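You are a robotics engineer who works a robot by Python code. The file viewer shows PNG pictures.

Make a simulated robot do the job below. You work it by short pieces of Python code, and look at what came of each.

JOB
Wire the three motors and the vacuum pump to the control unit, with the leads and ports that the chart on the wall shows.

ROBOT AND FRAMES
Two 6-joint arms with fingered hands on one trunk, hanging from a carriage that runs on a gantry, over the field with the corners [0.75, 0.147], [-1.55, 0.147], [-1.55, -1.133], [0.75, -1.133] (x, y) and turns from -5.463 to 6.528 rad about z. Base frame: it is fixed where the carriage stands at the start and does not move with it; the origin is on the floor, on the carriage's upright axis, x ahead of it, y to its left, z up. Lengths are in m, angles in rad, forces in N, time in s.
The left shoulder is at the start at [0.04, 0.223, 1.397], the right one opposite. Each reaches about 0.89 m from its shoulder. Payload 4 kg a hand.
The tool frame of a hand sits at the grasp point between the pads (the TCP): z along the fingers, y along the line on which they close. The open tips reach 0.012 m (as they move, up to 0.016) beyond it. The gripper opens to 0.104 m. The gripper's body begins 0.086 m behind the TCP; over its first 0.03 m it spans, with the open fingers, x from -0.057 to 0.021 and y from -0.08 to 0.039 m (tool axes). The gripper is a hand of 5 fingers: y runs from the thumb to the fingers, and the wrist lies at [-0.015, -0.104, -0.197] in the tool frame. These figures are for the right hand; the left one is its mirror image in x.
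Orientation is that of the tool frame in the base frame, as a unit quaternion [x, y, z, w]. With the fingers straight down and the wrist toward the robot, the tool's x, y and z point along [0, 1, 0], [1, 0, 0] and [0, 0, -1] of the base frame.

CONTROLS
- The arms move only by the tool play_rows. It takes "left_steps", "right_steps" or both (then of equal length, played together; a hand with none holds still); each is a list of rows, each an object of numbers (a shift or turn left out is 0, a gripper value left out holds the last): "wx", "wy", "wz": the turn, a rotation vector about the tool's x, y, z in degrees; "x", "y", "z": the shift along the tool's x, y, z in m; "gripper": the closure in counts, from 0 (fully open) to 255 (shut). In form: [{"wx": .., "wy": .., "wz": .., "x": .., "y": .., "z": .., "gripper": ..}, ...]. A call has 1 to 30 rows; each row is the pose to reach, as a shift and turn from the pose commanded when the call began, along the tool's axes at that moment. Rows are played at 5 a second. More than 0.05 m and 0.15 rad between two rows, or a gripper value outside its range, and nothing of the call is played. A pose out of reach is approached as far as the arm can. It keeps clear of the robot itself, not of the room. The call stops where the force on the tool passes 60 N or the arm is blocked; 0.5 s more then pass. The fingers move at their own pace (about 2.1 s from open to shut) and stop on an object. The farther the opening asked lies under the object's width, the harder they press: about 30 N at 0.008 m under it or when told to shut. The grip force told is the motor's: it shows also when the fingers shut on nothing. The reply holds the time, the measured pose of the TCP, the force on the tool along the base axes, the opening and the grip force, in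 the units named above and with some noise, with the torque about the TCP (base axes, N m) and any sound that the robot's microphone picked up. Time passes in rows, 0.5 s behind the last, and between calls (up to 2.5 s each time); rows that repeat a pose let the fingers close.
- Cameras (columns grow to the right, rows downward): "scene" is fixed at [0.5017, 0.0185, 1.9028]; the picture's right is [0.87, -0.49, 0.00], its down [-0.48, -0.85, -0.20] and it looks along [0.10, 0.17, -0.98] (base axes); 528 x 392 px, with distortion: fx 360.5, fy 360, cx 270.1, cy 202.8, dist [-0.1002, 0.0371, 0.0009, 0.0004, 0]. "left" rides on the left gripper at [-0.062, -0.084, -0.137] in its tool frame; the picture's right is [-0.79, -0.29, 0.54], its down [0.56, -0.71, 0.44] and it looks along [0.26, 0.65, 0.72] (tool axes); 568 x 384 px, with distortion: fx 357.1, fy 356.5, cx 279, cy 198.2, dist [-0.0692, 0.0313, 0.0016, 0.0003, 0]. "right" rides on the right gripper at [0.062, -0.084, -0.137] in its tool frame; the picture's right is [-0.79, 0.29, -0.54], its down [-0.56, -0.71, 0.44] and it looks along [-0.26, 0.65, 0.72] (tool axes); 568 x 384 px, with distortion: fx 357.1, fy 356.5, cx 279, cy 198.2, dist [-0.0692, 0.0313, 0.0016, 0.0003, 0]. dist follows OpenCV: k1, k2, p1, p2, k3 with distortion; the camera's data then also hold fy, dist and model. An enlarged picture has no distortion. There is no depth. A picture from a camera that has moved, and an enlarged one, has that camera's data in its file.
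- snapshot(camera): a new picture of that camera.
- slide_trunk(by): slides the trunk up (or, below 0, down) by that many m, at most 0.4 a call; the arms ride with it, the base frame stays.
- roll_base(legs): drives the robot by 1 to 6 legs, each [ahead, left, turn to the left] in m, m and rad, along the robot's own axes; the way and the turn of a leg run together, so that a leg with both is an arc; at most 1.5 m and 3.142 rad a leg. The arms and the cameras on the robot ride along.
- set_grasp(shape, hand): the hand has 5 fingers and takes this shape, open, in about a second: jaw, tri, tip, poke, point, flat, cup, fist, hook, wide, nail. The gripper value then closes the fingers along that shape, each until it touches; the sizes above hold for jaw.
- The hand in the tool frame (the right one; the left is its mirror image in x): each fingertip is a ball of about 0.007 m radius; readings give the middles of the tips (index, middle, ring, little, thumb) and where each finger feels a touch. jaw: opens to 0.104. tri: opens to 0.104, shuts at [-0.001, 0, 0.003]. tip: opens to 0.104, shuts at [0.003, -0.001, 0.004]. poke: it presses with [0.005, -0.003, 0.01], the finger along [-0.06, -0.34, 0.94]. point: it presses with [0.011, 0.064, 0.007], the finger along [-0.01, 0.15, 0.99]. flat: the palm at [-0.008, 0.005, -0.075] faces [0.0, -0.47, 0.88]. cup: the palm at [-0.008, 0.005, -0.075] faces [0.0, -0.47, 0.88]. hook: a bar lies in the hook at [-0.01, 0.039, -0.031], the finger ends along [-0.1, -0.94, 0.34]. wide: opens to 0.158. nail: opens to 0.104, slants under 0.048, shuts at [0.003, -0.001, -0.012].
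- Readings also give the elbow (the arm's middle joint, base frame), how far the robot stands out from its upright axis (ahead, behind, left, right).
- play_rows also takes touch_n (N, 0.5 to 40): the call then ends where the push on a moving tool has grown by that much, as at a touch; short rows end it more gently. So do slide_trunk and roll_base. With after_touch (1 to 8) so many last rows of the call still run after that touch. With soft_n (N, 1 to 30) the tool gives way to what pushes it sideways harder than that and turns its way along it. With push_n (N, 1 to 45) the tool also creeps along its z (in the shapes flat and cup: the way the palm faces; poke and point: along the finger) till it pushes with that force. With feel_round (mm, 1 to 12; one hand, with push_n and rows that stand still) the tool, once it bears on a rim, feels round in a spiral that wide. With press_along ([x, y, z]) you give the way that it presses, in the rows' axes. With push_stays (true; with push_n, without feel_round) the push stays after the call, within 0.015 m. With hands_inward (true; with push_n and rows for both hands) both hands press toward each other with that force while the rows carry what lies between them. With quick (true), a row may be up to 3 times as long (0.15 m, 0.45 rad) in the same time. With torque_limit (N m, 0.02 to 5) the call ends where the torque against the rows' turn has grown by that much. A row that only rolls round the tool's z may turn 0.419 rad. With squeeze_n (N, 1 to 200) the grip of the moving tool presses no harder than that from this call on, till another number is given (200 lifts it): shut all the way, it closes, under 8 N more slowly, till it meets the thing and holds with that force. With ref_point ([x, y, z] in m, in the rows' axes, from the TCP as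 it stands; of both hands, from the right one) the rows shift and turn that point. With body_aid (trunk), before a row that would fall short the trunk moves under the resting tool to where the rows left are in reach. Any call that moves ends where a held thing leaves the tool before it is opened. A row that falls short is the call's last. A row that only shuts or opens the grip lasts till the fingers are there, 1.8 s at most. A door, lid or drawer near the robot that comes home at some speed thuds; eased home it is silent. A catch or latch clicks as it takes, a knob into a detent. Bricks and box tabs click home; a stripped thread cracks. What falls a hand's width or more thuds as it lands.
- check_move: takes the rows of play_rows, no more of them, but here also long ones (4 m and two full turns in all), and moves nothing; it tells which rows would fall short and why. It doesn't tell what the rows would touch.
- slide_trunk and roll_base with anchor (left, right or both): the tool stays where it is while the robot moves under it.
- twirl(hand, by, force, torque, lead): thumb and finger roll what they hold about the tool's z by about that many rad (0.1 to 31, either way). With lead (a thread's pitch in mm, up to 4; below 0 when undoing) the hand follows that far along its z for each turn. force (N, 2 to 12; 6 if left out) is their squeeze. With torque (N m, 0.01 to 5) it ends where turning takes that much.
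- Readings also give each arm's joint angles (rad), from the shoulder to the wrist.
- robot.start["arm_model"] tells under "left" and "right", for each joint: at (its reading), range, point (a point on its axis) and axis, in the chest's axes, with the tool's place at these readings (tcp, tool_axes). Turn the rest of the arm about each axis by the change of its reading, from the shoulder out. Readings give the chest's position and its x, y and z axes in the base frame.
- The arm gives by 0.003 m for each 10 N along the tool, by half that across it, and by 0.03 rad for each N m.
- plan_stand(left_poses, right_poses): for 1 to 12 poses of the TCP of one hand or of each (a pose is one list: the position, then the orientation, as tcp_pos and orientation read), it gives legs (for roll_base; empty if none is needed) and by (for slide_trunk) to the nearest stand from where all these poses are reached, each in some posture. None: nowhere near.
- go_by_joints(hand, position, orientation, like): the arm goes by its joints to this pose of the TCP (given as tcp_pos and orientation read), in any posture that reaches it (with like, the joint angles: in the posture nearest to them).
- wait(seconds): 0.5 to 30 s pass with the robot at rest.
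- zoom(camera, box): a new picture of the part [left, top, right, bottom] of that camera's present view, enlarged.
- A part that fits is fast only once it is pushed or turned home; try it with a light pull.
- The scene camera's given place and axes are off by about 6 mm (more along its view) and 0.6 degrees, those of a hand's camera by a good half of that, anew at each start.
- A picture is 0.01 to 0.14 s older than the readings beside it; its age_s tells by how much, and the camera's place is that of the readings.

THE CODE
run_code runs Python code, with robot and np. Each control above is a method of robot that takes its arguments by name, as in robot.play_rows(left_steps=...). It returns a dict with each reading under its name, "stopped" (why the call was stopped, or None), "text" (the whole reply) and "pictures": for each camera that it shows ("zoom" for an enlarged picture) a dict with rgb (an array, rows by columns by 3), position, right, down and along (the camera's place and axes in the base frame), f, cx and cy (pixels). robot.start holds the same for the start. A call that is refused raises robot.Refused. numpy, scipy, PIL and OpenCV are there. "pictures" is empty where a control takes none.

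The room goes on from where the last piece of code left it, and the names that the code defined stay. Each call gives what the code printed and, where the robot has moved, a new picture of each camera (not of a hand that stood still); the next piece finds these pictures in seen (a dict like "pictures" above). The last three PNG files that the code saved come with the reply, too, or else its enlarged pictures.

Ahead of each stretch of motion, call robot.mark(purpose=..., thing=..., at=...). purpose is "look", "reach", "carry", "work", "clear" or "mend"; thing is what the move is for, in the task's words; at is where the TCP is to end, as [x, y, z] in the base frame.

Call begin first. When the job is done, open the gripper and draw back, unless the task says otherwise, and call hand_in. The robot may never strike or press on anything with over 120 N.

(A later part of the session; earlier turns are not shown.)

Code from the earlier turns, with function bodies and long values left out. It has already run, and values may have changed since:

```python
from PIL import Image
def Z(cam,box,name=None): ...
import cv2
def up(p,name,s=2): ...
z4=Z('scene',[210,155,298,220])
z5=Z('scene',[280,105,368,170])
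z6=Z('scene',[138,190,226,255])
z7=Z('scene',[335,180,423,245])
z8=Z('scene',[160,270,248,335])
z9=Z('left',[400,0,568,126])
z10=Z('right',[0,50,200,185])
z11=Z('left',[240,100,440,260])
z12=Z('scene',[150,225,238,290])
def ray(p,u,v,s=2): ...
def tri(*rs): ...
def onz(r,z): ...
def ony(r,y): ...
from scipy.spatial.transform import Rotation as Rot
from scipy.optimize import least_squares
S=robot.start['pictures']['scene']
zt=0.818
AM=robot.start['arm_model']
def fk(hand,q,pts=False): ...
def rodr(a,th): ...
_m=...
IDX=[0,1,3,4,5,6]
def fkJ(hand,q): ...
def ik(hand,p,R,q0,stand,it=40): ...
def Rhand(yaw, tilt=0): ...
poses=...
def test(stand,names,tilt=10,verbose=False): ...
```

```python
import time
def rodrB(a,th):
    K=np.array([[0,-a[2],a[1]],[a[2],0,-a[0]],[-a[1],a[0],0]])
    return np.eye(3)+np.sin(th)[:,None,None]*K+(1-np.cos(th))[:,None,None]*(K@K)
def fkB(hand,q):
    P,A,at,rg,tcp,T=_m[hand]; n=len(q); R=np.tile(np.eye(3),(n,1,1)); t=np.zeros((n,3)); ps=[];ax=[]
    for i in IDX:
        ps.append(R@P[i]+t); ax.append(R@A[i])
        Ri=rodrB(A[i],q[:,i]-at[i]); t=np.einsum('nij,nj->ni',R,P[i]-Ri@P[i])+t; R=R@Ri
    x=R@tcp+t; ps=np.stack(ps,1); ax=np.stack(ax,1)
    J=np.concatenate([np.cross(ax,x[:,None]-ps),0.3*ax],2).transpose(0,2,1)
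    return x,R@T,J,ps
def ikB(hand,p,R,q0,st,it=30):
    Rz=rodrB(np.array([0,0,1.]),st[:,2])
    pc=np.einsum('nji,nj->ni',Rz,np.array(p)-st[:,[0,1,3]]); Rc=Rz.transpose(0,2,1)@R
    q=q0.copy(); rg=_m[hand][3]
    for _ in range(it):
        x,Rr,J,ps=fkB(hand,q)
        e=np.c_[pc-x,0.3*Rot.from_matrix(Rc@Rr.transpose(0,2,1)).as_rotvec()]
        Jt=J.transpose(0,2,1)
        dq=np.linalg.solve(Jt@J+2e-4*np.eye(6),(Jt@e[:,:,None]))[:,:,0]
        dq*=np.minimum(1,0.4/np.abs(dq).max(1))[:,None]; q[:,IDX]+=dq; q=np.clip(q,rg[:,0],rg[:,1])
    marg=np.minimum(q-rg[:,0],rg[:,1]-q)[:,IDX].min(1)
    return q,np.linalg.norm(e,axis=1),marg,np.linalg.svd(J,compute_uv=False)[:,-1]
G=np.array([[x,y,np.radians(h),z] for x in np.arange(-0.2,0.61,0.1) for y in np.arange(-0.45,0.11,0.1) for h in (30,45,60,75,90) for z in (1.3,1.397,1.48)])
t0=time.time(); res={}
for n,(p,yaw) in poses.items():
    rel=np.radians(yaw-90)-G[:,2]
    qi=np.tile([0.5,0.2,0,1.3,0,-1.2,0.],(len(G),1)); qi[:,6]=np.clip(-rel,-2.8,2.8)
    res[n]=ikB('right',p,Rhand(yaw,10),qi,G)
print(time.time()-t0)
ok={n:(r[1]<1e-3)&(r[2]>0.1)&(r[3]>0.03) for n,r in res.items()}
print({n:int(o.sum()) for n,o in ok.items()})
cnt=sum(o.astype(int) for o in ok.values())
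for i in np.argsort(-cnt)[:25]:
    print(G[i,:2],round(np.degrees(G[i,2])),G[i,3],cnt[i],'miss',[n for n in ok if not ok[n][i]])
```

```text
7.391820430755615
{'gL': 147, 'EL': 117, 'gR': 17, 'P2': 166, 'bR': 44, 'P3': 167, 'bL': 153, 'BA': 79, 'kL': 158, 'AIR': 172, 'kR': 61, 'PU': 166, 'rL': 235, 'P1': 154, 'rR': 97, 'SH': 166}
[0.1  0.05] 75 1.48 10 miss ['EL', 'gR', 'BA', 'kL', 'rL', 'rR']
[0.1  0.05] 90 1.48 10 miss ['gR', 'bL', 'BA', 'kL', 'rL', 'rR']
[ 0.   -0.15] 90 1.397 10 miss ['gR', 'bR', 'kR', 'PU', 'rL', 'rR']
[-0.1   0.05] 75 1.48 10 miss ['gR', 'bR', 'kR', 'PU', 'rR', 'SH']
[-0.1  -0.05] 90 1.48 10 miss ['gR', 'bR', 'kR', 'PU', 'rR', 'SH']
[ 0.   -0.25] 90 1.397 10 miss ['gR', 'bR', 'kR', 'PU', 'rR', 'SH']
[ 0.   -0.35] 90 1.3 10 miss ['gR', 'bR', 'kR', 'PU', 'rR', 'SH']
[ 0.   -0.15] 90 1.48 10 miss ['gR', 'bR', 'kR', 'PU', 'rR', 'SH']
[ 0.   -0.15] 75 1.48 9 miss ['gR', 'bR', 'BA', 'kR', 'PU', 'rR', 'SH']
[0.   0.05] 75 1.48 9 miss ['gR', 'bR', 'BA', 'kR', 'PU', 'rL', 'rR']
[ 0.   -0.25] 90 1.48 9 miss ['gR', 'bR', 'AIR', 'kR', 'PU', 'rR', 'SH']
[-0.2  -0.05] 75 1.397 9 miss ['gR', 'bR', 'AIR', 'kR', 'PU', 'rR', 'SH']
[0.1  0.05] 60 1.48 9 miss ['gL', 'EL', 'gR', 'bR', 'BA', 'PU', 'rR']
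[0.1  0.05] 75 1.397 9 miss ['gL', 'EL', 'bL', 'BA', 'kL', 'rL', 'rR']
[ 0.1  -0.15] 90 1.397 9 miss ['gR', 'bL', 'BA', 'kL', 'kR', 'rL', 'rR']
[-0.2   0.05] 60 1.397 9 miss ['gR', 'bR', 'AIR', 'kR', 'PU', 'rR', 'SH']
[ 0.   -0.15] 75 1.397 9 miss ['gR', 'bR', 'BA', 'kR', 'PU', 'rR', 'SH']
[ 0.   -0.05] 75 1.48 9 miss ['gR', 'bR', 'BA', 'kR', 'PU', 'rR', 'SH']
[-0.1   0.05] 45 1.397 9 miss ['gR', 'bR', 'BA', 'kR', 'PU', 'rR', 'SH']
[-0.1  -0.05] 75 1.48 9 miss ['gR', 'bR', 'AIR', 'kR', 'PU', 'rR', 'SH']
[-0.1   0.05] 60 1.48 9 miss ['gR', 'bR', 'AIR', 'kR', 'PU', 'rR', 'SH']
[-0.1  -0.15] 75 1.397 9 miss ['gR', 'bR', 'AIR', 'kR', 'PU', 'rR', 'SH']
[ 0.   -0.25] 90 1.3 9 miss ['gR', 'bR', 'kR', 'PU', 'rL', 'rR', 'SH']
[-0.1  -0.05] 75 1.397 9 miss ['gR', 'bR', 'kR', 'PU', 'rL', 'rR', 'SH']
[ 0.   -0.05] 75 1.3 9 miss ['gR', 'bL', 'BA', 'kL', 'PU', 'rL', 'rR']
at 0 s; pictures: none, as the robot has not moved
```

```python
G=np.array([[x,y,np.radians(h),z] for x in np.arange(-0.2,0.56,0.075) for y in np.arange(-0.4,0.15,0.075) for h in (15,30,45,60,75,90,105) for z in (1.32,1.397,1.48)])
t0=time.time(); res={}
for n,(p,yaw) in poses.items():
    rel=np.radians(yaw-90)-G[:,2]
    qi=np.tile([0.5,0.2,0,1.3,0,-1.2,0.],(len(G),1)); qi[:,6]=np.clip(-rel,-2.8,2.8)
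    res[n]=ikB('right',p,Rhand(yaw,10),qi,G)
print(time.time()-t0)
sc={n:np.where(r[1]<1e-3,np.minimum(r[2],r[3]*5),-1) for n,r in res.items()}
for grp in (['gL','EL','bL','BA','kL','AIR','rL','P1'],['gL','EL','bL','BA','kL'],['kL','AIR','rL','P1'],['gR','P2','bR','P3','kR','PU','rR','SH'],['gR','P2','bR','P3'],['kR','PU','rR','SH'],['gR'],['bR'],['kR'],['rR']):
    s=np.min([sc[n] for n in grp],0); print(grp)
    for i in np.argsort(-s)[:5]:
        if s[i]>0: print('  ',G[i,:2],round(np.degrees(G[i,2])),G[i,3],round(s[i],2),res[grp[0]][0][i].round(2))
```

```text
18.291125059127808
['gL', 'EL', 'bL', 'BA', 'kL', 'AIR', 'rL', 'P1']
   [ 0.1 -0.4] 105 1.32 0.24 [ 0.13  0.16  0.    1.61 -0.01 -1.09  0.55]
   [ 0.1   -0.325] 105 1.48 0.18 [-0.02  0.08  0.    1.25 -0.14 -0.59  0.63]
   [ 0.1   -0.325] 105 1.397 0.18 [-0.08  0.1   0.    1.6  -0.08 -0.87  0.59]
   [ 0.1  -0.25] 105 1.48 0.18 [-0.23  0.04  0.    1.45 -0.2  -0.58  0.67]
   [-0.125  0.125] 60 1.48 0.18 [-0.46  0.37  0.    1.69  0.85 -0.68 -0.53]
['gL', 'EL', 'bL', 'BA', 'kL']
   [-0.125 -0.25 ] 90 1.397 0.47 [-0.09  0.43  0.    1.55  0.47 -0.79  0.22]
   [ 0.025 -0.4  ] 105 1.397 0.45 [ 0.1   0.3   0.    1.35  0.16 -0.81  0.51]
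   [-0.05  -0.325] 105 1.397 0.44 [-0.2   0.5   0.    1.56  0.3  -0.72  0.62]
   [-0.125 -0.325] 90 1.397 0.42 [ 0.17  0.36  0.    1.28  0.47 -0.81  0.1 ]
   [ 0.025 -0.325] 105 1.397 0.42 [-0.14  0.31  0.    1.61  0.1  -0.82  0.61]
['kL', 'AIR', 'rL', 'P1']
   [-0.125  0.125] 45 1.397 0.31 [-0.84  0.75  0.    2.06  1.13 -0.63 -0.68]
   [-0.05   0.125] 45 1.48 0.31 [-0.77  0.39  0.    1.85  1.06 -0.71 -1.01]
   [ 0.025 -0.025] 60 1.48 0.29 [-0.77 -0.09  0.    1.9   0.59 -0.7  -0.83]
   [0.025 0.125] 45 1.48 0.27 [-0.88  0.21  0.    1.91  0.95 -0.71 -1.09]
   [-0.05 -0.1 ] 60 1.397 0.27 [-0.6  -0.02  0.    2.11  0.45 -1.01 -0.54]
['gR', 'P2', 'bR', 'P3', 'kR', 'PU', 'rR', 'SH']
   [0.175 0.125] 60 1.397 0.13 [ 0.19  0.47  0.    1.05  0.01 -1.78  2.65]
   [0.1   0.125] 60 1.32 0.13 [ 0.38  0.58  0.    0.93  0.02 -1.82  2.51]
   [0.1  0.05] 60 1.32 0.07 [ 0.63  0.45  0.    0.64 -0.16 -1.75  2.52]
   [0.175 0.05 ] 75 1.48 0.06 [ 0.27  0.5   0.    0.53  0.13 -1.44  2.78]
   [0.175 0.125] 75 1.48 0.05 [-0.02  0.59  0.    0.82  0.3  -1.47  2.81]
['gR', 'P2', 'bR', 'P3']
   [0.1  0.05] 75 1.397 0.14 [ 0.35  0.65  0.    0.56  0.19 -1.55  2.64]
   [0.175 0.125] 60 1.397 0.13 [ 0.19  0.47  0.    1.05  0.01 -1.78  2.65]
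   [0.1   0.125] 60 1.32 0.13 [ 0.38  0.58  0.    0.93  0.02 -1.82  2.51]
   [0.175 0.125] 60 1.48 0.1 [ 0.47  0.37  0.    0.35 -0.14 -1.33  2.68]
   [0.175 0.05 ] 75 1.48 0.1 [ 0.27  0.5   0.    0.53  0.13 -1.44  2.78]
['kR', 'PU', 'rR', 'SH']
   [ 0.25  -0.025] 60 1.48 0.29 [ 0.03  0.2   0.    1.12 -0.24 -1.66  2.71]
   [0.25  0.125] 45 1.48 0.28 [-0.03  0.21  0.    1.16 -0.34 -1.53  2.51]
   [0.25 0.05] 60 1.48 0.28 [-0.15  0.3   0.    1.27 -0.13 -1.63  2.72]
   [0.175 0.125] 45 1.397 0.26 [ 0.07  0.34  0.    1.27 -0.22 -1.71  2.39]
   [0.175 0.125] 60 1.397 0.25 [-0.33  0.66  0.    1.52  0.24 -1.71  2.75]
['gR']
   [0.325 0.125] 45 1.48 0.31 [ 0.19  0.02  0.    0.95 -0.46 -1.62  2.69]
   [0.4   0.125] 45 1.48 0.29 [ 0.02 -0.09  0.    1.17 -0.55 -1.68  2.71]
   [0.25  0.125] 30 1.397 0.29 [ 0.56 -0.11  0.    0.66 -0.64 -1.62  2.52]
   [0.175 0.125] 45 1.397 0.28 [ 0.56  0.19  0.    0.63 -0.37 -1.61  2.54]
   [0.175 0.05 ] 60 1.397 0.27 [ 0.42  0.35  0.    0.8  -0.14 -1.74  2.65]
['bR']
   [0.25  0.125] 45 1.48 0.42 [ 0.09  0.16  0.    1.05 -0.36 -1.57  2.59]
   [0.175 0.125] 30 1.397 0.4 [ 0.48  0.02  0.    0.78 -0.58 -1.58  2.37]
   [0.325 0.125] 45 1.48 0.37 [-0.09  0.06  0.    1.28 -0.43 -1.63  2.62]
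   [0.25 0.05] 45 1.48 0.36 [ 0.25  0.05  0.    0.86 -0.45 -1.56  2.64]
   [0.25  0.125] 30 1.48 0.36 [ 0.34 -0.04  0.    0.72 -0.63 -1.43  2.52]
['kR']
   [0.25  0.125] 45 1.48 0.48 [-0.03  0.21  0.    1.16 -0.34 -1.53  2.51]
   [0.25 0.05] 45 1.48 0.46 [ 0.12  0.09  0.    1.03 -0.45 -1.54  2.54]
   [0.175 0.125] 30 1.397 0.45 [ 0.36  0.08  0.    0.96 -0.55 -1.56  2.24]
   [0.325 0.125] 45 1.48 0.43 [-0.2   0.11  0.    1.36 -0.42 -1.57  2.56]
   [0.25  0.125] 30 1.48 0.41 [ 0.22  0.01  0.    0.89 -0.62 -1.4   2.4 ]
['rR']
   [0.4   0.125] 45 1.48 0.54 [-0.19  0.24  0.    1.31 -0.34 -1.47  2.46]
   [0.325 0.125] 45 1.48 0.52 [ 0.01  0.31  0.    1.06 -0.28 -1.39  2.41]
   [0.475 0.125] 45 1.48 0.5 [-0.35  0.13  0.    1.47 -0.44 -1.49  2.51]
   [0.4  0.05] 45 1.48 0.49 [-0.05  0.11  0.    1.21 -0.47 -1.51  2.46]
   [0.325 0.05 ] 45 1.48 0.47 [ 0.15  0.19  0.    0.95 -0.4  -1.42  2.43]
at 0 s; pictures: none, as the robot has not moved
```

```python
G=np.array([[x,y,np.radians(h),z] for x in np.arange(-0.2,0.36,0.04) for y in np.arange(-0.2,0.125,0.04) for h in (50,57.5,65,72.5,80,90) for z in (1.397,1.46)])
t0=time.time(); res={}
for n,(p,yaw) in poses.items():
    rel=np.radians(yaw-90)-G[:,2]
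    qi=np.tile([0.2,0.3,0,1.3,0,-1.2,0.],(len(G),1)); qi[:,6]=np.clip(-rel,-2.8,2.8)
    res[n]=ikB('right',p,Rhand(yaw,8),qi,G,it=25)
print(time.time()-t0)
sc={n:np.where(r[1]<1e-3,np.minimum(r[2],r[3]*5),-1) for n,r in res.items()}
for grp in (['gL','EL'],['gR','P2','bR','P3'],['bL','BA','kL','AIR'],['kR','PU','rR','SH'],['rL','P1']):
    s=np.min([sc[n] for n in grp],0); print(grp)
    for z in (1.397,1.46):
      for ymax in (0.01,0.07,0.13):
        m=(G[:,3]==z)&(G[:,1]<ymax); ss=np.where(m,s,-2)
        for i in np.argsort(-ss)[:2]:
            if ss[i]>0: print('  ',G[i,:2],round(np.degrees(G[i,2])),G[i,3],round(s[i],2),res[grp[0]][0][i].round(2),res[grp[-1]][0][i].round(2))
```

```text
13.984427213668823
['gL', 'EL']
   [-0.08 -0.2 ] 90 1.397 0.6 [-0.25  0.34  0.    1.74  0.28 -0.82  0.32] [ 0.04  0.22  0.    1.47 -0.44 -1.4   1.67]
   [-0.08 -0.16] 90 1.397 0.59 [-0.38  0.37  0.    1.82  0.26 -0.77  0.37] [-0.08  0.24  0.    1.6  -0.42 -1.42  1.69]
   [-0.08 -0.2 ] 90 1.397 0.6 [-0.25  0.34  0.    1.74  0.28 -0.82  0.32] [ 0.04  0.22  0.    1.47 -0.44 -1.4   1.67]
   [-0.08 -0.16] 90 1.397 0.59 [-0.38  0.37  0.    1.82  0.26 -0.77  0.37] [-0.08  0.24  0.    1.6  -0.42 -1.42  1.69]
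   [-0.08 -0.2 ] 90 1.397 0.6 [-0.25  0.34  0.    1.74  0.28 -0.82  0.32] [ 0.04  0.22  0.    1.47 -0.44 -1.4   1.67]
   [-0.08 -0.16] 90 1.397 0.59 [-0.38  0.37  0.    1.82  0.26 -0.77  0.37] [-0.08  0.24  0.    1.6  -0.42 -1.42  1.69]
   [-0.04 -0.12] 90 1.46 0.52 [-0.42  0.2   0.    1.69  0.16 -0.6   0.29] [-0.17  0.12  0.    1.5  -0.56 -1.26  1.8 ]
   [-0.04 -0.16] 90 1.46 0.51 [-0.31  0.19  0.    1.62  0.17 -0.65  0.26] [-0.06  0.11  0.    1.39 -0.57 -1.26  1.79]
   [-0.04 -0.12] 90 1.46 0.52 [-0.42  0.2   0.    1.69  0.16 -0.6   0.29] [-0.17  0.12  0.    1.5  -0.56 -1.26  1.8 ]
   [-0.04 -0.16] 90 1.46 0.51 [-0.31  0.19  0.    1.62  0.17 -0.65  0.26] [-0.06  0.11  0.    1.39 -0.57 -1.26  1.79]
   [-0.04 -0.12] 90 1.46 0.52 [-0.42  0.2   0.    1.69  0.16 -0.6   0.29] [-0.17  0.12  0.    1.5  -0.56 -1.26  1.8 ]
   [-0.04 -0.16] 90 1.46 0.51 [-0.31  0.19  0.    1.62  0.17 -0.65  0.26] [-0.06  0.11  0.    1.39 -0.57 -1.26  1.79]
['gR', 'P2', 'bR', 'P3']
   [ 0.16 -0.04] 72 1.397 0.13 [ 0.51  0.47  0.    0.57  0.03 -1.68  2.71] [-0.15 -0.04  0.    1.71 -0.64 -1.26  1.41]
   [0.16 0.  ] 72 1.397 0.12 [ 0.32  0.53  0.    0.81  0.13 -1.76  2.73] [-0.26 -0.01  0.    1.81 -0.61 -1.25  1.42]
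   [0.12 0.04] 72 1.397 0.18 [ 0.37  0.6   0.    0.63  0.15 -1.63  2.64] [-0.35  0.17  0.    1.86 -0.46 -1.25  1.49]
   [0.16 0.04] 65 1.397 0.14 [ 0.4   0.45  0.    0.77 -0.01 -1.73  2.65] [-0.27 -0.09  0.    1.82 -0.65 -1.17  1.28]
   [0.12 0.12] 65 1.397 0.26 [ 0.31  0.58  0.    0.74  0.11 -1.63  2.58] [-0.45  0.17  0.    1.93 -0.45 -1.16  1.4 ]
   [0.12 0.08] 65 1.397 0.19 [ 0.47  0.52  0.    0.57  0.01 -1.59  2.57] [-0.34  0.1   0.    1.86 -0.49 -1.18  1.34]
   [0.2 0. ] 72 1.46 0.13 [ 0.35  0.43  0.    0.62  0.06 -1.59  2.78] [-0.28 -0.1   0.    1.6  -0.76 -1.07  1.56]
   [0.24 0.  ] 72 1.46 0.05 [ 0.2   0.39  0.    0.9   0.09 -1.72  2.86] [-0.31 -0.21  0.    1.6  -0.88 -1.05  1.58]
   [0.2 0. ] 72 1.46 0.13 [ 0.35  0.43  0.    0.62  0.06 -1.59  2.78] [-0.28 -0.1   0.    1.6  -0.76 -1.07  1.56]
   [0.2  0.04] 65 1.46 0.1 [ 0.4   0.36  0.    0.59 -0.06 -1.56  2.73] [-0.3  -0.17  0.    1.61 -0.8  -0.99  1.45]
   [0.16 0.12] 65 1.46 0.2 [ 0.32  0.48  0.    0.58  0.04 -1.47  2.64] [-0.46  0.03  0.    1.72 -0.63 -0.96  1.49]
   [0.2  0.12] 65 1.46 0.17 [ 0.13  0.46  0.    0.9   0.09 -1.62  2.72] [-0.5  -0.08  0.    1.75 -0.74 -0.93  1.49]
['bL', 'BA', 'kL', 'AIR']
   [-0.04 -0.2 ] 90 1.397 0.27 [-0.57  0.11  0.    2.01  0.1  -0.78  0.21] [ 0.27  0.61  0.    0.87 -0.04 -0.97  1.52]
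   [-0.04 -0.16] 90 1.397 0.25 [-0.69  0.11  0.    2.05  0.1  -0.71  0.22] [ 0.08  0.68  0.    1.06  0.04 -1.02  1.59]
   [-0.04 -0.2 ] 90 1.397 0.27 [-0.57  0.11  0.    2.01  0.1  -0.78  0.21] [ 0.27  0.61  0.    0.87 -0.04 -0.97  1.52]
   [-0.04 -0.16] 90 1.397 0.25 [-0.69  0.11  0.    2.05  0.1  -0.71  0.22] [ 0.08  0.68  0.    1.06  0.04 -1.02  1.59]
   [-0.04 -0.2 ] 90 1.397 0.27 [-0.57  0.11  0.    2.01  0.1  -0.78  0.21] [ 0.27  0.61  0.    0.87 -0.04 -0.97  1.52]
   [-0.04 -0.16] 90 1.397 0.25 [-0.69  0.11  0.    2.05  0.1  -0.71  0.22] [ 0.08  0.68  0.    1.06  0.04 -1.02  1.59]
   [-0.04 -0.16] 90 1.46 0.28 [-0.61  0.09  0.    1.82  0.12 -0.55  0.16] [ 0.24  0.57  0.    0.68 -0.11 -0.77  1.59]
   [-0.04 -0.12] 90 1.46 0.27 [-0.71  0.09  0.    1.85  0.12 -0.48  0.16] [ 0.05  0.62  0.    0.89 -0.04 -0.82  1.65]
   [-0.04 -0.16] 90 1.46 0.28 [-0.61  0.09  0.    1.82  0.12 -0.55  0.16] [ 0.24  0.57  0.    0.68 -0.11 -0.77  1.59]
   [-0.04 -0.12] 90 1.46 0.27 [-0.71  0.09  0.    1.85  0.12 -0.48  0.16] [ 0.05  0.62  0.    0.89 -0.04 -0.82  1.65]
   [-0.04 -0.16] 90 1.46 0.28 [-0.61  0.09  0.    1.82  0.12 -0.55  0.16] [ 0.24  0.57  0.    0.68 -0.11 -0.77  1.59]
   [-0.04 -0.12] 90 1.46 0.27 [-0.71  0.09  0.    1.85  0.12 -0.48  0.16] [ 0.05  0.62  0.    0.89 -0.04 -0.82  1.65]
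['kR', 'PU', 'rR', 'SH']
   [ 0.2  -0.04] 50 1.397 0.2 [ 0.29  0.13  0.    1.09 -0.38 -1.8   2.47] [ 0.32 -0.12  0.    1.15 -0.62 -1.02  1.14]
   [0.2 0. ] 50 1.397 0.19 [ 0.19  0.19  0.    1.2  -0.32 -1.81  2.45] [ 0.23 -0.07  0.    1.29 -0.55 -1.05  1.08]
   [0.16 0.04] 65 1.397 0.22 [-0.18  0.61  0.    1.41  0.24 -1.79  2.73] [-0.06  0.35  0.    1.55 -0.23 -1.13  1.33]
   [0.16 0.04] 58 1.397 0.21 [ 0.03  0.45  0.    1.28 -0.02 -1.8   2.55] [ 0.09  0.19  0.    1.44 -0.32 -1.1   1.16]
   [0.16 0.12] 58 1.397 0.28 [-0.19  0.61  0.    1.41  0.18 -1.73  2.61] [-0.12  0.35  0.    1.62 -0.19 -1.08  1.22]
   [0.16 0.08] 58 1.397 0.23 [-0.08  0.53  0.    1.35  0.08 -1.77  2.58] [-0.01  0.27  0.    1.54 -0.26 -1.1   1.18]
   [0.24 0.  ] 58 1.46 0.29 [ 0.02  0.23  0.    1.2  -0.21 -1.71  2.63] [ 0.08 -0.01  0.    1.26 -0.6  -0.95  1.31]
   [ 0.24 -0.08] 65 1.46 0.25 [ 0.09  0.24  0.    1.13 -0.15 -1.75  2.73] [ 0.19  0.02  0.    1.12 -0.62 -0.98  1.45]
   [0.24 0.04] 58 1.46 0.3 [-0.08  0.29  0.    1.28 -0.14 -1.7   2.64] [-0.02  0.03  0.    1.38 -0.54 -0.95  1.29]
   [0.24 0.  ] 58 1.46 0.29 [ 0.02  0.23  0.    1.2  -0.21 -1.71  2.63] [ 0.08 -0.01  0.    1.26 -0.6  -0.95  1.31]
   [0.24 0.12] 50 1.46 0.35 [-0.11  0.31  0.    1.29 -0.18 -1.63  2.54] [-0.1   0.03  0.    1.47 -0.49 -0.9   1.15]
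   [0.28 0.12] 50 1.46 0.34 [-0.2   0.26  0.    1.41 -0.22 -1.66  2.57] [-0.17 -0.04  0.    1.54 -0.57 -0.9   1.16]
['rL', 'P1']
   [-0.04 -0.2 ] 72 1.397 0.45 [-0.69  0.59  0.    2.01  0.76 -0.64 -0.24] [ 0.4   0.05  0.    1.02 -0.58 -1.14  1.47]
   [-0.2  0. ] 50 1.397 0.43 [-0.32  0.88  0.    1.53  1.57 -0.93 -1.07] [ 0.52  0.1   0.    0.85 -0.39 -0.87  1.07]
   [-0.04 -0.2 ] 72 1.397 0.45 [-0.69  0.59  0.    2.01  0.76 -0.64 -0.24] [ 0.4   0.05  0.    1.02 -0.58 -1.14  1.47]
   [-0.2  0. ] 50 1.397 0.43 [-0.32  0.88  0.    1.53  1.57 -0.93 -1.07] [ 0.52  0.1   0.    0.85 -0.39 -0.87  1.07]
   [-0.04 -0.2 ] 72 1.397 0.45 [-0.69  0.59  0.    2.01  0.76 -0.64 -0.24] [ 0.4   0.05  0.    1.02 -0.58 -1.14  1.47]
   [-0.2  0. ] 50 1.397 0.43 [-0.32  0.88  0.    1.53  1.57 -0.93 -1.07] [ 0.52  0.1   0.    0.85 -0.39 -0.87  1.07]
   [ 0.   -0.16] 72 1.46 0.41 [-0.71  0.4   0.    1.87  0.8  -0.58 -0.5 ] [ 0.26  0.01  0.    1.01 -0.67 -1.04  1.59]
   [ 0.04 -0.2 ] 80 1.46 0.41 [-0.75  0.28  0.    1.9   0.6  -0.54 -0.35] [ 0.24  0.03  0.    1.04 -0.66 -1.11  1.69]
   [ 0.   -0.16] 72 1.46 0.41 [-0.71  0.4   0.    1.87  0.8  -0.58 -0.5 ] [ 0.26  0.01  0.    1.01 -0.67 -1.04  1.59]
   [ 0.04 -0.2 ] 80 1.46 0.41 [-0.75  0.28  0.    1.9   0.6  -0.54 -0.35] [ 0.24  0.03  0.    1.04 -0.66 -1.11  1.69]
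   [ 0.   -0.16] 72 1.46 0.41 [-0.71  0.4   0.    1.87  0.8  -0.58 -0.5 ] [ 0.26  0.01  0.    1.01 -0.67 -1.04  1.59]
   [ 0.04 -0.2 ] 80 1.46 0.41 [-0.75  0.28  0.    1.9   0.6  -0.54 -0.35] [ 0.24  0.03  0.    1.04 -0.66 -1.11  1.69]
at 0 s; pictures: none, as the robot has not moved
```

```python
def proj(p,X,s=1):
    X=np.atleast_2d(X)-p['position']
    x=X@p['right']/(X@p['along']); y=X@p['down']/(X@p['along'])
    if 'dist' in p:
        k1,k2,p1,p2,k3=p['dist']; r2=x*x+y*y; k=1+k1*r2+k2*r2*r2
        x,y=x*k+2*p1*x*y+p2*(r2+2*x*x), y*k+p1*(r2+2*y*y)+2*p2*x*y
    u=p['f']*x+p['cx']; v=p.get('fy',p['f'])*y+p['cy']
    return (np.c_[u,v]+0.5)*s-0.5
from scipy.spatial import ConvexHull
_sph=np.array([[np.cos(a)*np.cos(b),np.sin(a)*np.cos(b),np.sin(b)] for a in np.arange(0,2*np.pi,np.pi/6) for b in np.linspace(-1.3,1.3,6)]+[[0,0,1],[0,0,-1]])
_cor=np.array([[i,j,k] for i in(-1,1) for j in(-1,1) for k in(-1,1)])
def rbox(dims,r):
    return (_cor[:,None,:]*(np.array(dims)/2-r)+_sph[None]*r).reshape(-1,3)
def hulld(uv,pts):
    h=ConvexHull(uv); return (pts@h.equations[:,:2].T+h.equations[:,2]).max(1)
def colmask(rgb,c):
    a=rgb.astype(float)+4; R,Gc,B=a[...,0],a[...,1],a[...,2]
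    if c=='g': return np.log(Gc/R)-0.15
    if c=='b': return np.log(B/R)-0.2
    if c=='r': return np.log(R/Gc)-0.7
def outline(p,c,seed,s=4,op=0):
    m=cv2.resize(cv2.GaussianBlur(colmask(p['rgb'],c),(0,0),0.6),None,fx=s,fy=s,interpolation=cv2.INTER_CUBIC)>0
    m=m.astype(np.uint8)
    if op: m=cv2.morphologyEx(m,cv2.MORPH_OPEN,np.ones((op*s,op*s)))
    n,l=cv2.connectedComponents(m); k=l[int(seed[1]*s),int(seed[0]*s)]
    cs,_=cv2.findContours((l==k).astype(np.uint8),cv2.RETR_EXTERNAL,cv2.CHAIN_APPROX_NONE)
    return (max(cs,key=len)[::3,0,:]+0.5)/s-0.5
obs={'g':[(z7,(120,77)),(z9,(112,325)),(z10,(93,90))],'b':[(z7,(126,247)),(z9,(320,271)),(z10,(178,239))],'r':[(z7,(400,245)),(z9,(286,67)),(z10,(438,188))]}
for c,ob in obs.items():
    ol=[outline(p,c,sd) for p,sd in ob]
    c0=np.array(poses[c+'R'][0]); y0=np.radians(poses[c+'R'][1])
    def f(x):
        X=rbox(x[:3],0.0012)@rodr([0,0,1],x[3]).T+c0; r=[]
        for i,(p,sd) in enumerate(ob):
            uv=proj(p,X); uv=uv-uv.mean(0)+ol[i].mean(0)+x[4+2*i:6+2*i]
            r.append(hulld(uv,ol[i]))
        return np.concatenate(r)
    r=least_squares(f,[0.027,0.017,0.011,y0,0,0,0,0,0,0],loss='cauchy',f_scale=0.5,x_scale=[.001,.001,.001,.02]+[1]*6)
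    print(c,r.x[:3],np.degrees(r.x[3]),np.median(np.abs(r.fun)))
```

```text
g [0.0254 0.018  0.0119] -10.417530550986207 0.14339049760330624
b [0.0258 0.0182 0.0116] -6.635487043395443 0.14498595265899894
r [0.0253 0.0176 0.0115] 2.0234907964321684 0.2546778345286782
at 0 s; pictures: none, as the robot has not moved
```

```python
def handpts(hand,p,R):
    sx=1 if hand=='right' else -1
    B=[[sx*x,y,z] for x in(-0.061,0.024) for y in(-0.068,0.074) for z in(-0.129,0.012)]+[[sx*0.08,-0.1,-0.15]]
    return np.array(B)@R.T+p
def toworld(P,st):
    return np.atleast_2d(P)@rodr([0,0,1],st[2]).T+np.array([st[0],st[1],st[3]])
stA=(-0.04,-0.2,np.radians(90),1.397); stB=(0.14,0.06,np.radians(68),1.397)
for q in ([-0.8,0.1,0,2.3,1.3,-1.6,0],[-0.8,0.1,0,2.3,-1.3,-1.6,0],[-0.7,0.05,0,2.3,-1.1,-1.7,0],[-0.9,0.05,0,2.35,-0.9,-1.7,0],[-0.9,0.05,0,2.35,0.9,-1.7,0],[-0.9,0.05,0,2.35,0,-1.2,0]):
    p,R,P=fk('left',q,True); H=handpts('left',p,R)
    print(q,'tcp',p.round(3),'wrist',P[5].round(3),'elb',P[3].round(3),'ymaxB hand %.3f wrist %.3f'%(toworld(H,stB)[:,1].max(),toworld(P,stB)[:,1].max()),'zmin %.3f'%(H[:,2].min()+1.397),'xmin',H[:,0].min().round(3),'ymax',H[:,1].max().round(3))
# rectified top view of the scene
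def topview(p,x0,x1,y0,y1,z,res=0.002):
    xs=np.arange(x0,x1,res); ys=np.arange(y1,y0,-res); X,Y=np.meshgrid(xs,ys)
    uv=proj(p,np.c_[X.ravel(),Y.ravel(),np.full(X.size,z)]).astype(np.float32)
    return cv2.remap(p['rgb'],uv[:,0].reshape(X.shape),uv[:,1].reshape(X.shape),cv2.INTER_CUBIC)
Image.fromarray(topview(S,-0.4,1.2,-0.5,0.7,0.82,0.0016)).save('a.png')
zz=Z('scene',[0,220,200,392]); up(zz,'b.png')
```

```text
[-0.8, 0.1, 0, 2.3, 1.3, -1.6, 0] tcp [ 0.058  0.052 -0.428] wrist [ 0.118  0.26  -0.372] elb [-0.185  0.257 -0.26 ] ymaxB hand 0.286 wrist 0.267 zmin 0.890 xmin -0.002 ymax 0.205
[-0.8, 0.1, 0, 2.3, -1.3, -1.6, 0] tcp [ 0.094  0.466 -0.307] wrist [ 0.126  0.251 -0.252] elb [-0.185  0.257 -0.26 ] ymaxB hand 0.433 wrist 0.292 zmin 1.046 xmin 0.03 ymax 0.529
[-0.7, 0.05, 0, 2.3, -1.1, -1.7, 0] tcp [ 0.096  0.447 -0.352] wrist [ 0.15   0.257 -0.247] elb [-0.158  0.24  -0.282] ymaxB hand 0.441 wrist 0.310 zmin 0.999 xmin 0.037 ymax 0.526
[-0.9, 0.05, 0, 2.35, -0.9, -1.7, 0] tcp [ 0.026  0.433 -0.386] wrist [ 0.1    0.267 -0.255] elb [-0.21   0.24  -0.237] ymaxB hand 0.385 wrist 0.261 zmin 0.951 xmin -0.032 ymax 0.516
[-0.9, 0.05, 0, 2.35, 0.9, -1.7, 0] tcp [ 0.004  0.101 -0.47 ] wrist [ 0.088  0.271 -0.352] elb [-0.21   0.24  -0.237] ymaxB hand 0.257 wrist 0.243 zmin 0.836 xmin -0.053 ymax 0.245
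[-0.9, 0.05, 0, 2.35, 0, -1.2, 0] tcp [ 0.115  0.284 -0.526] wrist [ 0.095  0.293 -0.303] elb [-0.21   0.24  -0.237] ymaxB hand 0.404 wrist 0.271 zmin 0.831 xmin 0.046 ymax 0.347
at 0 s; pictures: a.png, b.png
```

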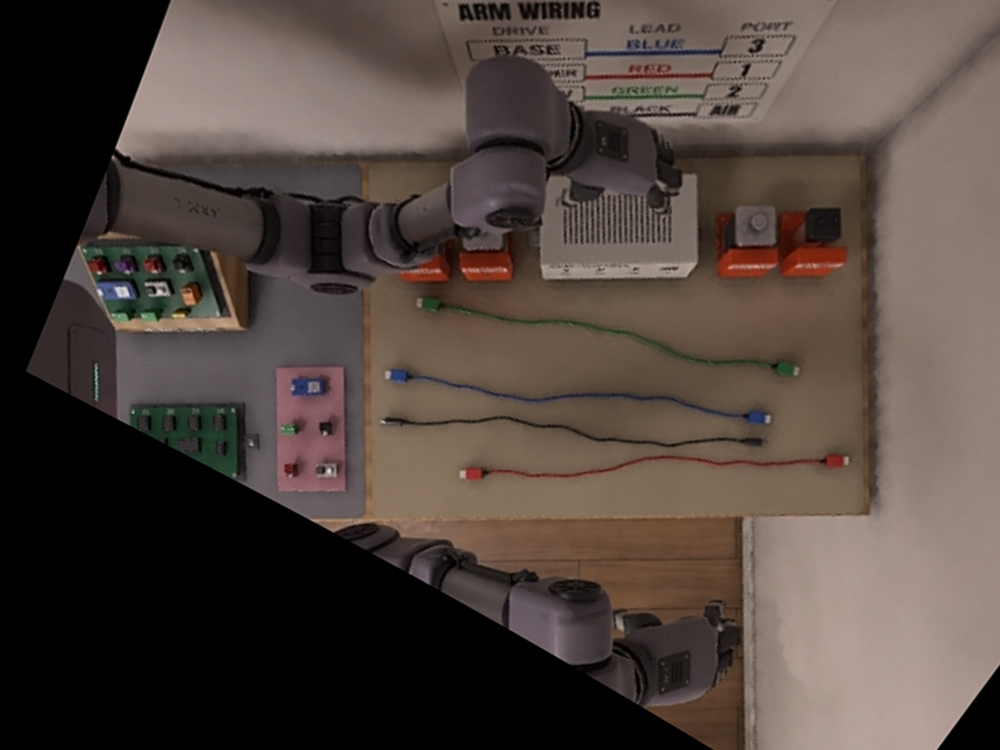

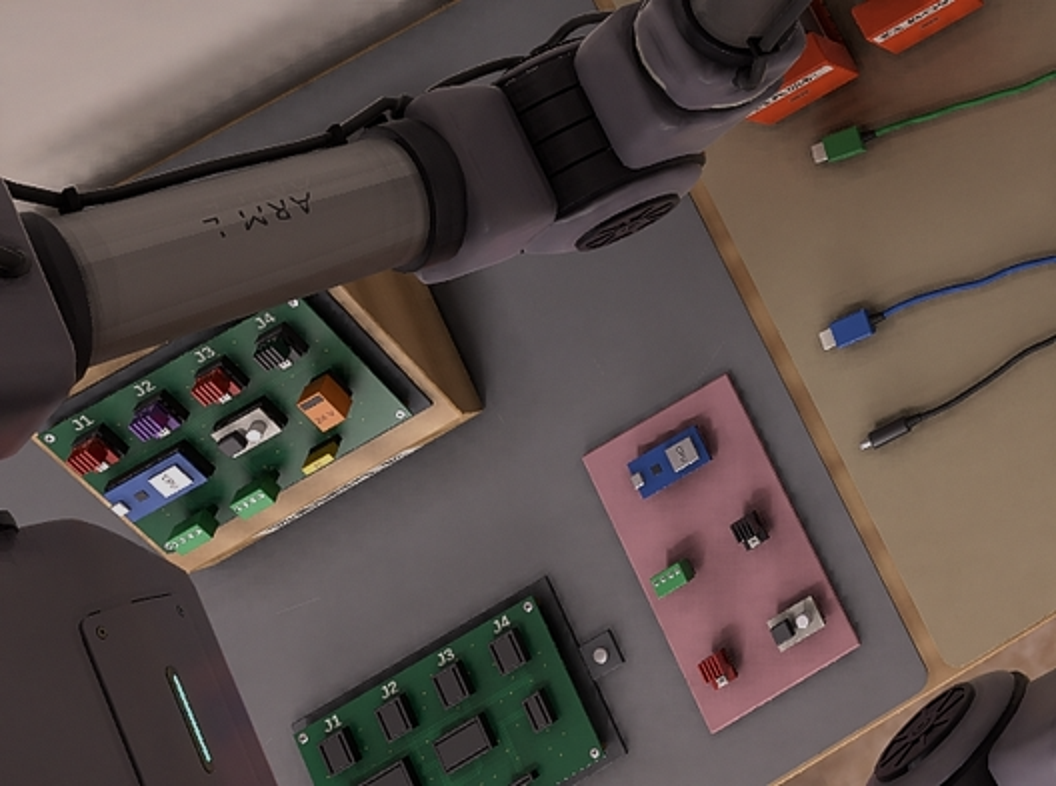

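```python
rng=np.random.default_rng(0)
qL0=np.array(robot.start['left_joint angles']); rg=_m['left'][3]
N=200000
Q=np.zeros((N,7)); Q[:,0]=rng.uniform(-1.05,0.2,N); Q[:,1]=rng.uniform(-0.1,0.5,N); Q[:,3]=rng.uniform(1.8,2.4,N); Q[:,4]=rng.uniform(-2.5,2.5,N); Q[:,5]=rng.uniform(-1.85,-0.6,N); Q[:,6]=rng.uniform(-1.5,1.5,N)
x,R,J,ps=fkB('left',Q)
B=np.array([[-a,b,c] for a in(-0.061,0.024) for b in(-0.068,0.074) for c in(-0.129,0.012)]+[[-0.08,-0.1,-0.15]])
H=np.einsum('nij,kj->nki',R,B)+x[:,None]
nB=np.array([np.sin(stB[2]),np.cos(stB[2]),0])
ymax=np.maximum((H@nB).max(1),(ps@nB).max(1)+0.06)+stB[1]
zmin=np.minimum(H[...,2].min(1),ps[...,2].min(1)-0.06)+1.397
rad=np.linalg.norm(H[...,:2],axis=2).min(1)
ych=np.maximum(H[...,1].max(1),ps[...,1].max(1)+0.06)
good=(ymax<0.40)&(zmin>1.02)&(rad>0.14)&(ych<0.41)
cost=np.abs(Q-qL0).sum(1)
print(good.sum())
for i in np.where(good)[0][np.argsort(cost[good])][:8]: print(Q[i].round(2),x[i].round(3),round(ymax[i],3),round(zmin[i],3),round(rad[i],3),round(ych[i],3))
```

```text
291
[-0.87 -0.09  0.    2.15 -2.28 -1.78  0.23] [ 0.05   0.345 -0.188] 0.357 1.023 0.214 0.406
[-0.44  0.24  0.    2.38 -2.4  -1.8   0.16] [ 0.089  0.346 -0.077] 0.39 1.022 0.253 0.386
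[-0.69  0.06  0.    2.26 -2.42 -1.85  0.17] [ 0.066  0.331 -0.129] 0.377 1.023 0.225 0.382
[-0.65 -0.07  0.    2.33 -2.47 -1.79 -0.13] [ 0.057  0.305 -0.108] 0.37 1.027 0.22 0.371
[-0.79 -0.03  0.    2.3  -2.28 -1.84 -0.22] [ 0.038  0.337 -0.136] 0.357 1.037 0.232 0.409
[-0.9  -0.01  0.    2.21 -2.39 -1.72 -0.14] [ 0.061  0.33  -0.144] 0.356 1.033 0.217 0.394
[-0.82  0.06  0.    2.27 -2.39 -1.71 -0.12] [ 0.073  0.334 -0.122] 0.375 1.038 0.227 0.395
[-0.78  0.1   0.    2.39 -2.32 -1.78  0.13] [ 0.053  0.354 -0.104] 0.368 1.047 0.229 0.408
at 0 s; pictures: none, as the robot has not moved
```

```python
g2=(ymax<0.41)&(zmin>1.0)&(rad>0.13)&(ych<0.41)&(Q[:,4]>0)
print(g2.sum())
cand=np.where(g2)[0][np.argsort(cost[g2])][:8]
for i in cand: print(Q[i].round(2),x[i].round(3),round(ymax[i],3),round(zmin[i],3),round(rad[i],3),round(ych[i],3))
def rows_from(p0,R0,poses_,grip=None):
    rows=[]
    for k,(p,R) in enumerate(poses_):
        d=R0.T@(np.array(p)-p0); w=np.degrees(Rot.from_matrix(R0.T@R).as_rotvec())
        r=dict(x=float(d[0]),y=float(d[1]),z=float(d[2]),wx=float(w[0]),wy=float(w[1]),wz=float(w[2]))
        if grip is not None:
            g=grip[k] if hasattr(grip,'__len__') else grip
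            if g is not None: r['gripper']=float(g)
        rows.append(r)
    return rows
st0=robot.start
pL=np.array(st0['left_tcp_pos']); RL=Rot.from_quat(st0['left_orientation']).as_matrix()
qT=np.array([-0.5,0.12,0,2.38,1.65,-1.5,0.0])
p,R,P=fk('left',qT,True); H=handpts('left',p,R)
print(p,P[5],toworld(H,stB)[:,1].max(),toworld(P,stB)[:,1].max(),H[:,2].min()+1.397,H[:,0].min())
path=[]
for s in np.linspace(0,1,21)[1:]:
    p,R=fk('left',qL0+(qT-qL0)*s); path.append((p+[0,0,1.397],R))
r=robot.check_move(left_steps=rows_from(pL,RL,path)); print(r['text'])
```

```text
134
[-0.58  0.03  0.    2.39  1.49 -1.42  0.18] [ 0.197  0.011 -0.324] 0.398 1.01 0.134 0.294
[-0.52  0.07  0.    2.33  1.76 -1.41 -0.01] [ 0.197  0.007 -0.289] 0.407 1.007 0.134 0.308
[-0.49  0.    0.    2.4   2.02 -1.33  0.05] [ 0.207  0.003 -0.187] 0.403 1.019 0.142 0.283
[-0.45 -0.07  0.    2.36  2.08 -1.41 -0.18] [ 0.203 -0.005 -0.177] 0.407 1.015 0.138 0.283
[-0.53 -0.07  0.    2.37  1.72 -1.45 -0.64] [ 0.206 -0.02  -0.286] 0.394 1.018 0.146 0.283
[-0.49 -0.05  0.    2.39  1.75 -1.77 -1.09] [ 0.159 -0.01  -0.305] 0.407 1.019 0.136 0.283
[-0.45 -0.02  0.    2.36  2.33 -1.32  0.18] [ 0.2    0.033 -0.122] 0.407 1.014 0.143 0.283
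[-0.6  -0.07  0.    2.38  1.73 -1.3  -0.6 ] [ 0.217 -0.017 -0.281] 0.403 1.012 0.152 0.283
[ 0.183   0.0203 -0.3084] [ 0.2244  0.2402 -0.3102] 0.3971644257890657 0.3579970387812621 1.0121533575051431 0.11757314130378238
every row is in reach
left fingertips at the last pose, as now bent (base frame): [[0.221, -0.018, 1.111], [0.228, -0.019, 1.091], [0.236, -0.016, 1.072], [0.251, 0.001, 1.051], [0.137, 0.055, 1.073]]
at 0 s; pictures: scene
```

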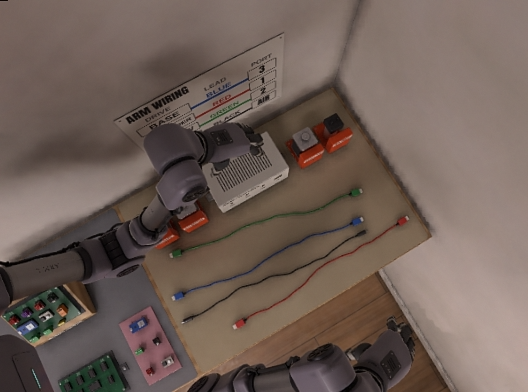

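```python
robot.mark(purpose="reach",thing="left plug of the green lead",at=[0.292,0.207,0.83])
r=robot.set_grasp(shape="tip",hand="right")
print(r['text'])
t=[robot.snapshot(camera='right') for _ in range(8)]
print(t[0]['text'])
print(np.array([a['pictures']['right']['position'] for a in t]))
```

```text
clock: 0.9
left_tcp_pos: [0.5606, 0.2725, 1.1217]
left_orientation: [0.707, 0.708, -0.001, 0.0]
left_ft_force: [0.3, -0.3, -0.1]
left_moment: [0.01, 0.04, 0.03]
left_width: 0.1038
left_finger_force: 0.1
left_shape: jaw
left_fingertips: [[-0.0106, 0.058, 0.0029], [0.01, 0.0583, 0.0045], [0.0307, 0.0591, -0.0005], [0.0549, 0.0553, -0.0186], [0.0002, -0.059, 0.0021]]
left_joint angles: [0.489, 0.003, 0.0, 1.927, 0.003, -1.772, 0.002]
left_elbow: [0.2284, 0.2254, 1.1067]
right_tcp_pos: [0.61, -0.1985, 1.1547]
right_orientation: [0.707, 0.707, -0.001, 0.0]
right_ft_force: [-0.4, 0.0, 0.1]
right_moment: [0.05, -0.01, -0.04]
right_width: 0.0992
right_finger_force: 0.1
right_shape: tip
right_fingertips: [[0.0104, 0.0571, 0.0026], [-0.0099, -0.0032, -0.0428], [-0.0266, -0.007, -0.0496], [-0.0416, -0.0109, -0.0564], [-0.0003, -0.0593, 0.0022]]
right_joint angles: [0.667, -0.22, 0.0, 1.71, -0.223, -1.728, -0.03]
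right_elbow: [0.2694, -0.1507, 1.152]
trunk travel left (down, up): [-0.65, 0.15]
robot x, y, heading: [-0.0007, 0.0022, 0.002]
stands out: [0.676, 0.094, 0.334, 0.289]
chest position: [-0.0009, -0.0007, 1.3964]
chest axes: [[1.0, 0.0, 0.0], [0.0, 1.0, 0.0], [0.0, 0.0, 1.0]]
taken
[[ 0.5272 -0.1369  1.2933]
 [ 0.5272 -0.1369  1.2933]
 [ 0.5272 -0.1369  1.2933]
 [ 0.5272 -0.1369  1.2933]
 [ 0.5272 -0.1369  1.2933]
 [ 0.5272 -0.1369  1.2933]
 [ 0.5272 -0.1369  1.2933]
 [ 0.5272 -0.1369  1.2933]]
at 1 s; pictures: scene, right
```

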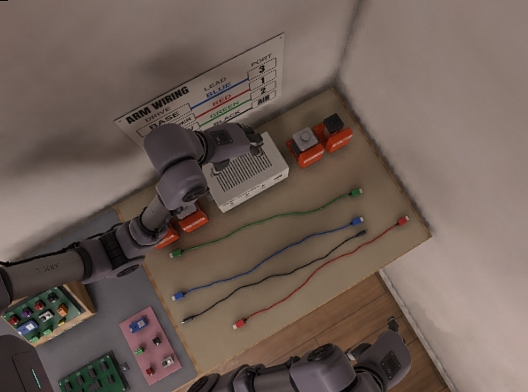

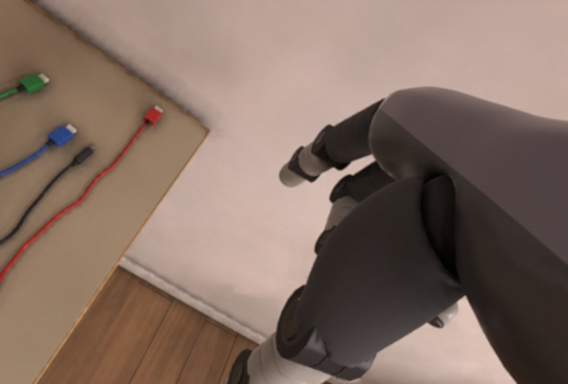

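```python
def unit(v): v=np.array(v,float); return v/np.linalg.norm(v)
def graspframe(idx,thb,tilt):
    u=unit(np.array(idx)-np.array(thb)); a0=unit(np.array([1,0,0.])-u*u[0]); z0=np.cross(a0,u)
    a=a0*np.cos(np.radians(tilt))+z0*np.sin(np.radians(tilt))
    return np.c_[a,-u,np.cross(a,-u)], (np.array(idx)+np.array(thb))/2
Rtp,ctp=graspframe([0.007,0.015,0.006],[0,-0.015,0.005],25)
def Rz(deg): return rodr([0,0,1],np.radians(deg))
def toolpose(c,yaw,Rtp_=None,ctp_=None):
    Rtp_=Rtp if Rtp_ is None else Rtp_; ctp_=ctp if ctp_ is None else ctp_
    R=Rz(yaw)@Rtp_.T; return np.array(c)-R@ctp_,R
print(Rtp, 'cam in plug frame',Rtp.T@(np.array([0.062,-0.084,-0.137])-ctp),'wrist',Rtp.T@(np.array([-0.015,-0.104,-0.197])-ctp))
G=np.array([[x,y,np.radians(h),1.397] for x in np.arange(-0.2,0.40,0.04) for y in np.arange(-0.4,0.125,0.04) for h in (42.5,50,57.5,65,72.5,80,90)])
t0=time.time(); res={}
for n,(p,yaw) in poses.items():
    rel=np.radians(yaw-103)-G[:,2]
    qi=np.tile([0.2,0.3,0,1.3,0,-1.2,0.],(len(G),1)); qi[:,6]=np.clip(-rel,-2.8,2.8)
    res[n]=ikB('right',*toolpose(p,yaw),qi,G,it=25)
print(time.time()-t0)
sc={n:np.where(r[1]<1e-3,np.minimum(r[2],r[3]*5),-1) for n,r in res.items()}
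for grp in (['gL','EL'],['gR','P2','bR','P3'],['bL','BA','kL','AIR'],['kR','PU','rR','SH'],['rL','P1'],list(poses)):
    s=np.min([sc[n] for n in grp],0); print(grp)
    for ymax_ in (-0.15,0.01,0.07,0.13):
        m=(G[:,1]<ymax_); ss=np.where(m,s,-2)
        for i in np.argsort(-ss)[:2]:
            if ss[i]>0: print('  ',G[i,:2],round(np.degrees(G[i,2])),G[i,3],round(s[i],2),res[grp[0]][0][i].round(2),res[grp[-1]][0][i].round(2))
```

```text
[[ 0.8826 -0.2271  0.4116]
 [-0.2198 -0.9733 -0.0657]
 [ 0.4155 -0.0324 -0.909 ]] cam in plug frame [0.0109 0.0731 0.1591] wrist [-0.0776  0.112   0.1833]
13.417117595672607
['gL', 'EL']
   [-0.12 -0.16] 80 1.397 0.52 [-0.18  0.4   0.    1.67  0.62 -0.81  0.34] [ 0.01  0.15  0.    1.5  -0.5  -1.2   1.91]
   [-0.04 -0.16] 90 1.397 0.52 [-0.42  0.36  0.    1.84  0.36 -0.71  0.65] [-0.18  0.12  0.    1.68 -0.57 -1.32  2.08]
   [-0.04 -0.12] 90 1.397 0.53 [-0.54  0.38  0.    1.91  0.33 -0.64  0.7 ] [-0.3   0.13  0.    1.78 -0.57 -1.32  2.1 ]
   [-0.12 -0.16] 80 1.397 0.52 [-0.18  0.4   0.    1.67  0.62 -0.81  0.34] [ 0.01  0.15  0.    1.5  -0.5  -1.2   1.91]
   [-0.04 -0.12] 90 1.397 0.53 [-0.54  0.38  0.    1.91  0.33 -0.64  0.7 ] [-0.3   0.13  0.    1.78 -0.57 -1.32  2.1 ]
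   [-0.12 -0.16] 80 1.397 0.52 [-0.18  0.4   0.    1.67  0.62 -0.81  0.34] [ 0.01  0.15  0.    1.5  -0.5  -1.2   1.91]
   [-0.04 -0.12] 90 1.397 0.53 [-0.54  0.38  0.    1.91  0.33 -0.64  0.7 ] [-0.3   0.13  0.    1.78 -0.57 -1.32  2.1 ]
   [-0.2   0.12] 50 1.397 0.53 [-0.18  0.51  0.    1.68  1.06 -1.02 -0.26] [-0.14  0.17  0.    1.68 -0.27 -0.97  1.41]
['gR', 'P2', 'bR', 'P3']
   [0.16 0.12] 50 1.397 0.07 [ 0.46  0.24  0.    0.74 -0.35 -1.63  2.91] [-0.38 -0.16  0.    1.89 -0.56 -0.91  1.36]
   [0.12 0.12] 50 1.397 0.06 [ 0.7   0.27  0.    0.3  -0.39 -1.42  2.94] [-0.31 -0.05  0.    1.84 -0.47 -0.95  1.38]
['bL', 'BA', 'kL', 'AIR']
   [-0.08 -0.2 ] 90 1.397 0.31 [-0.63  0.4   0.    1.96  0.38 -0.6   0.63] [ 0.21  0.67  0.    0.82  0.02 -0.79  1.87]
   [-0.04 -0.24] 90 1.397 0.26 [-0.49  0.23  0.    1.94  0.31 -0.74  0.53] [ 0.29  0.59  0.    0.82 -0.09 -0.86  1.9 ]
   [-0.08 -0.2 ] 90 1.397 0.31 [-0.63  0.4   0.    1.96  0.38 -0.6   0.63] [ 0.21  0.67  0.    0.82  0.02 -0.79  1.87]
   [-0.04 -0.24] 90 1.397 0.26 [-0.49  0.23  0.    1.94  0.31 -0.74  0.53] [ 0.29  0.59  0.    0.82 -0.09 -0.86  1.9 ]
   [-0.08 -0.2 ] 90 1.397 0.31 [-0.63  0.4   0.    1.96  0.38 -0.6   0.63] [ 0.21  0.67  0.    0.82  0.02 -0.79  1.87]
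   [-0.04 -0.24] 90 1.397 0.26 [-0.49  0.23  0.    1.94  0.31 -0.74  0.53] [ 0.29  0.59  0.    0.82 -0.09 -0.86  1.9 ]
   [-0.08 -0.2 ] 90 1.397 0.31 [-0.63  0.4   0.    1.96  0.38 -0.6   0.63] [ 0.21  0.67  0.    0.82  0.02 -0.79  1.87]
   [-0.04 -0.24] 90 1.397 0.26 [-0.49  0.23  0.    1.94  0.31 -0.74  0.53] [ 0.29  0.59  0.    0.82 -0.09 -0.86  1.9 ]
['kR', 'PU', 'rR', 'SH']
   [ 0.2 -0. ] 42 1.397 0.23 [ 0.26  0.01  0.    1.09 -0.6  -1.69  2.77] [ 0.22 -0.17  0.    1.27 -0.55 -0.89  1.32]
   [ 0.16 -0.  ] 50 1.397 0.19 [ 0.24  0.18  0.    1.1  -0.41 -1.71  2.82] [ 0.21  0.03  0.    1.29 -0.41 -0.93  1.4 ]
   [0.2  0.04] 42 1.397 0.26 [ 0.18  0.07  0.    1.2  -0.55 -1.7   2.74] [ 0.14 -0.11  0.    1.39 -0.47 -0.92  1.27]
   [ 0.2 -0. ] 42 1.397 0.23 [ 0.26  0.01  0.    1.09 -0.6  -1.69  2.77] [ 0.22 -0.17  0.    1.27 -0.55 -0.89  1.32]
   [0.2  0.12] 42 1.397 0.28 [ 0.02  0.22  0.    1.36 -0.41 -1.69  2.72] [-0.02  0.03  0.    1.59 -0.31 -0.95  1.23]
   [0.2  0.08] 42 1.397 0.28 [ 0.1   0.14  0.    1.28 -0.48 -1.7   2.72] [ 0.06 -0.05  0.    1.5  -0.39 -0.94  1.24]
['rL', 'P1']
   [ 0.08 -0.36] 90 1.397 0.46 [-0.57  0.33  0.    1.99  0.51 -0.72  0.34] [ 0.45  0.07  0.    0.9  -0.64 -1.17  2.13]
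   [ 0.08 -0.32] 90 1.397 0.46 [-0.7   0.35  0.    2.03  0.5  -0.64  0.35] [ 0.31  0.08  0.    1.11 -0.62 -1.23  2.09]
   [ 0.08 -0.36] 90 1.397 0.46 [-0.57  0.33  0.    1.99  0.51 -0.72  0.34] [ 0.45  0.07  0.    0.9  -0.64 -1.17  2.13]
   [ 0.08 -0.32] 90 1.397 0.46 [-0.7   0.35  0.    2.03  0.5  -0.64  0.35] [ 0.31  0.08  0.    1.11 -0.62 -1.23  2.09]
   [ 0.08 -0.36] 90 1.397 0.46 [-0.57  0.33  0.    1.99  0.51 -0.72  0.34] [ 0.45  0.07  0.    0.9  -0.64 -1.17  2.13]
   [ 0.08 -0.32] 90 1.397 0.46 [-0.7   0.35  0.    2.03  0.5  -0.64  0.35] [ 0.31  0.08  0.    1.11 -0.62 -1.23  2.09]
   [ 0.08 -0.36] 90 1.397 0.46 [-0.57  0.33  0.    1.99  0.51 -0.72  0.34] [ 0.45  0.07  0.    0.9  -0.64 -1.17  2.13]
   [ 0.08 -0.32] 90 1.397 0.46 [-0.7   0.35  0.    2.03  0.5  -0.64  0.35] [ 0.31  0.08  0.    1.11 -0.62 -1.23  2.09]
['gL', 'EL', 'gR', 'P2', 'bR', 'P3', 'bL', 'BA', 'kL', 'AIR', 'kR', 'PU', 'rL', 'P1', 'rR', 'SH']
at 1 s; pictures: none, as the robot has not moved
```

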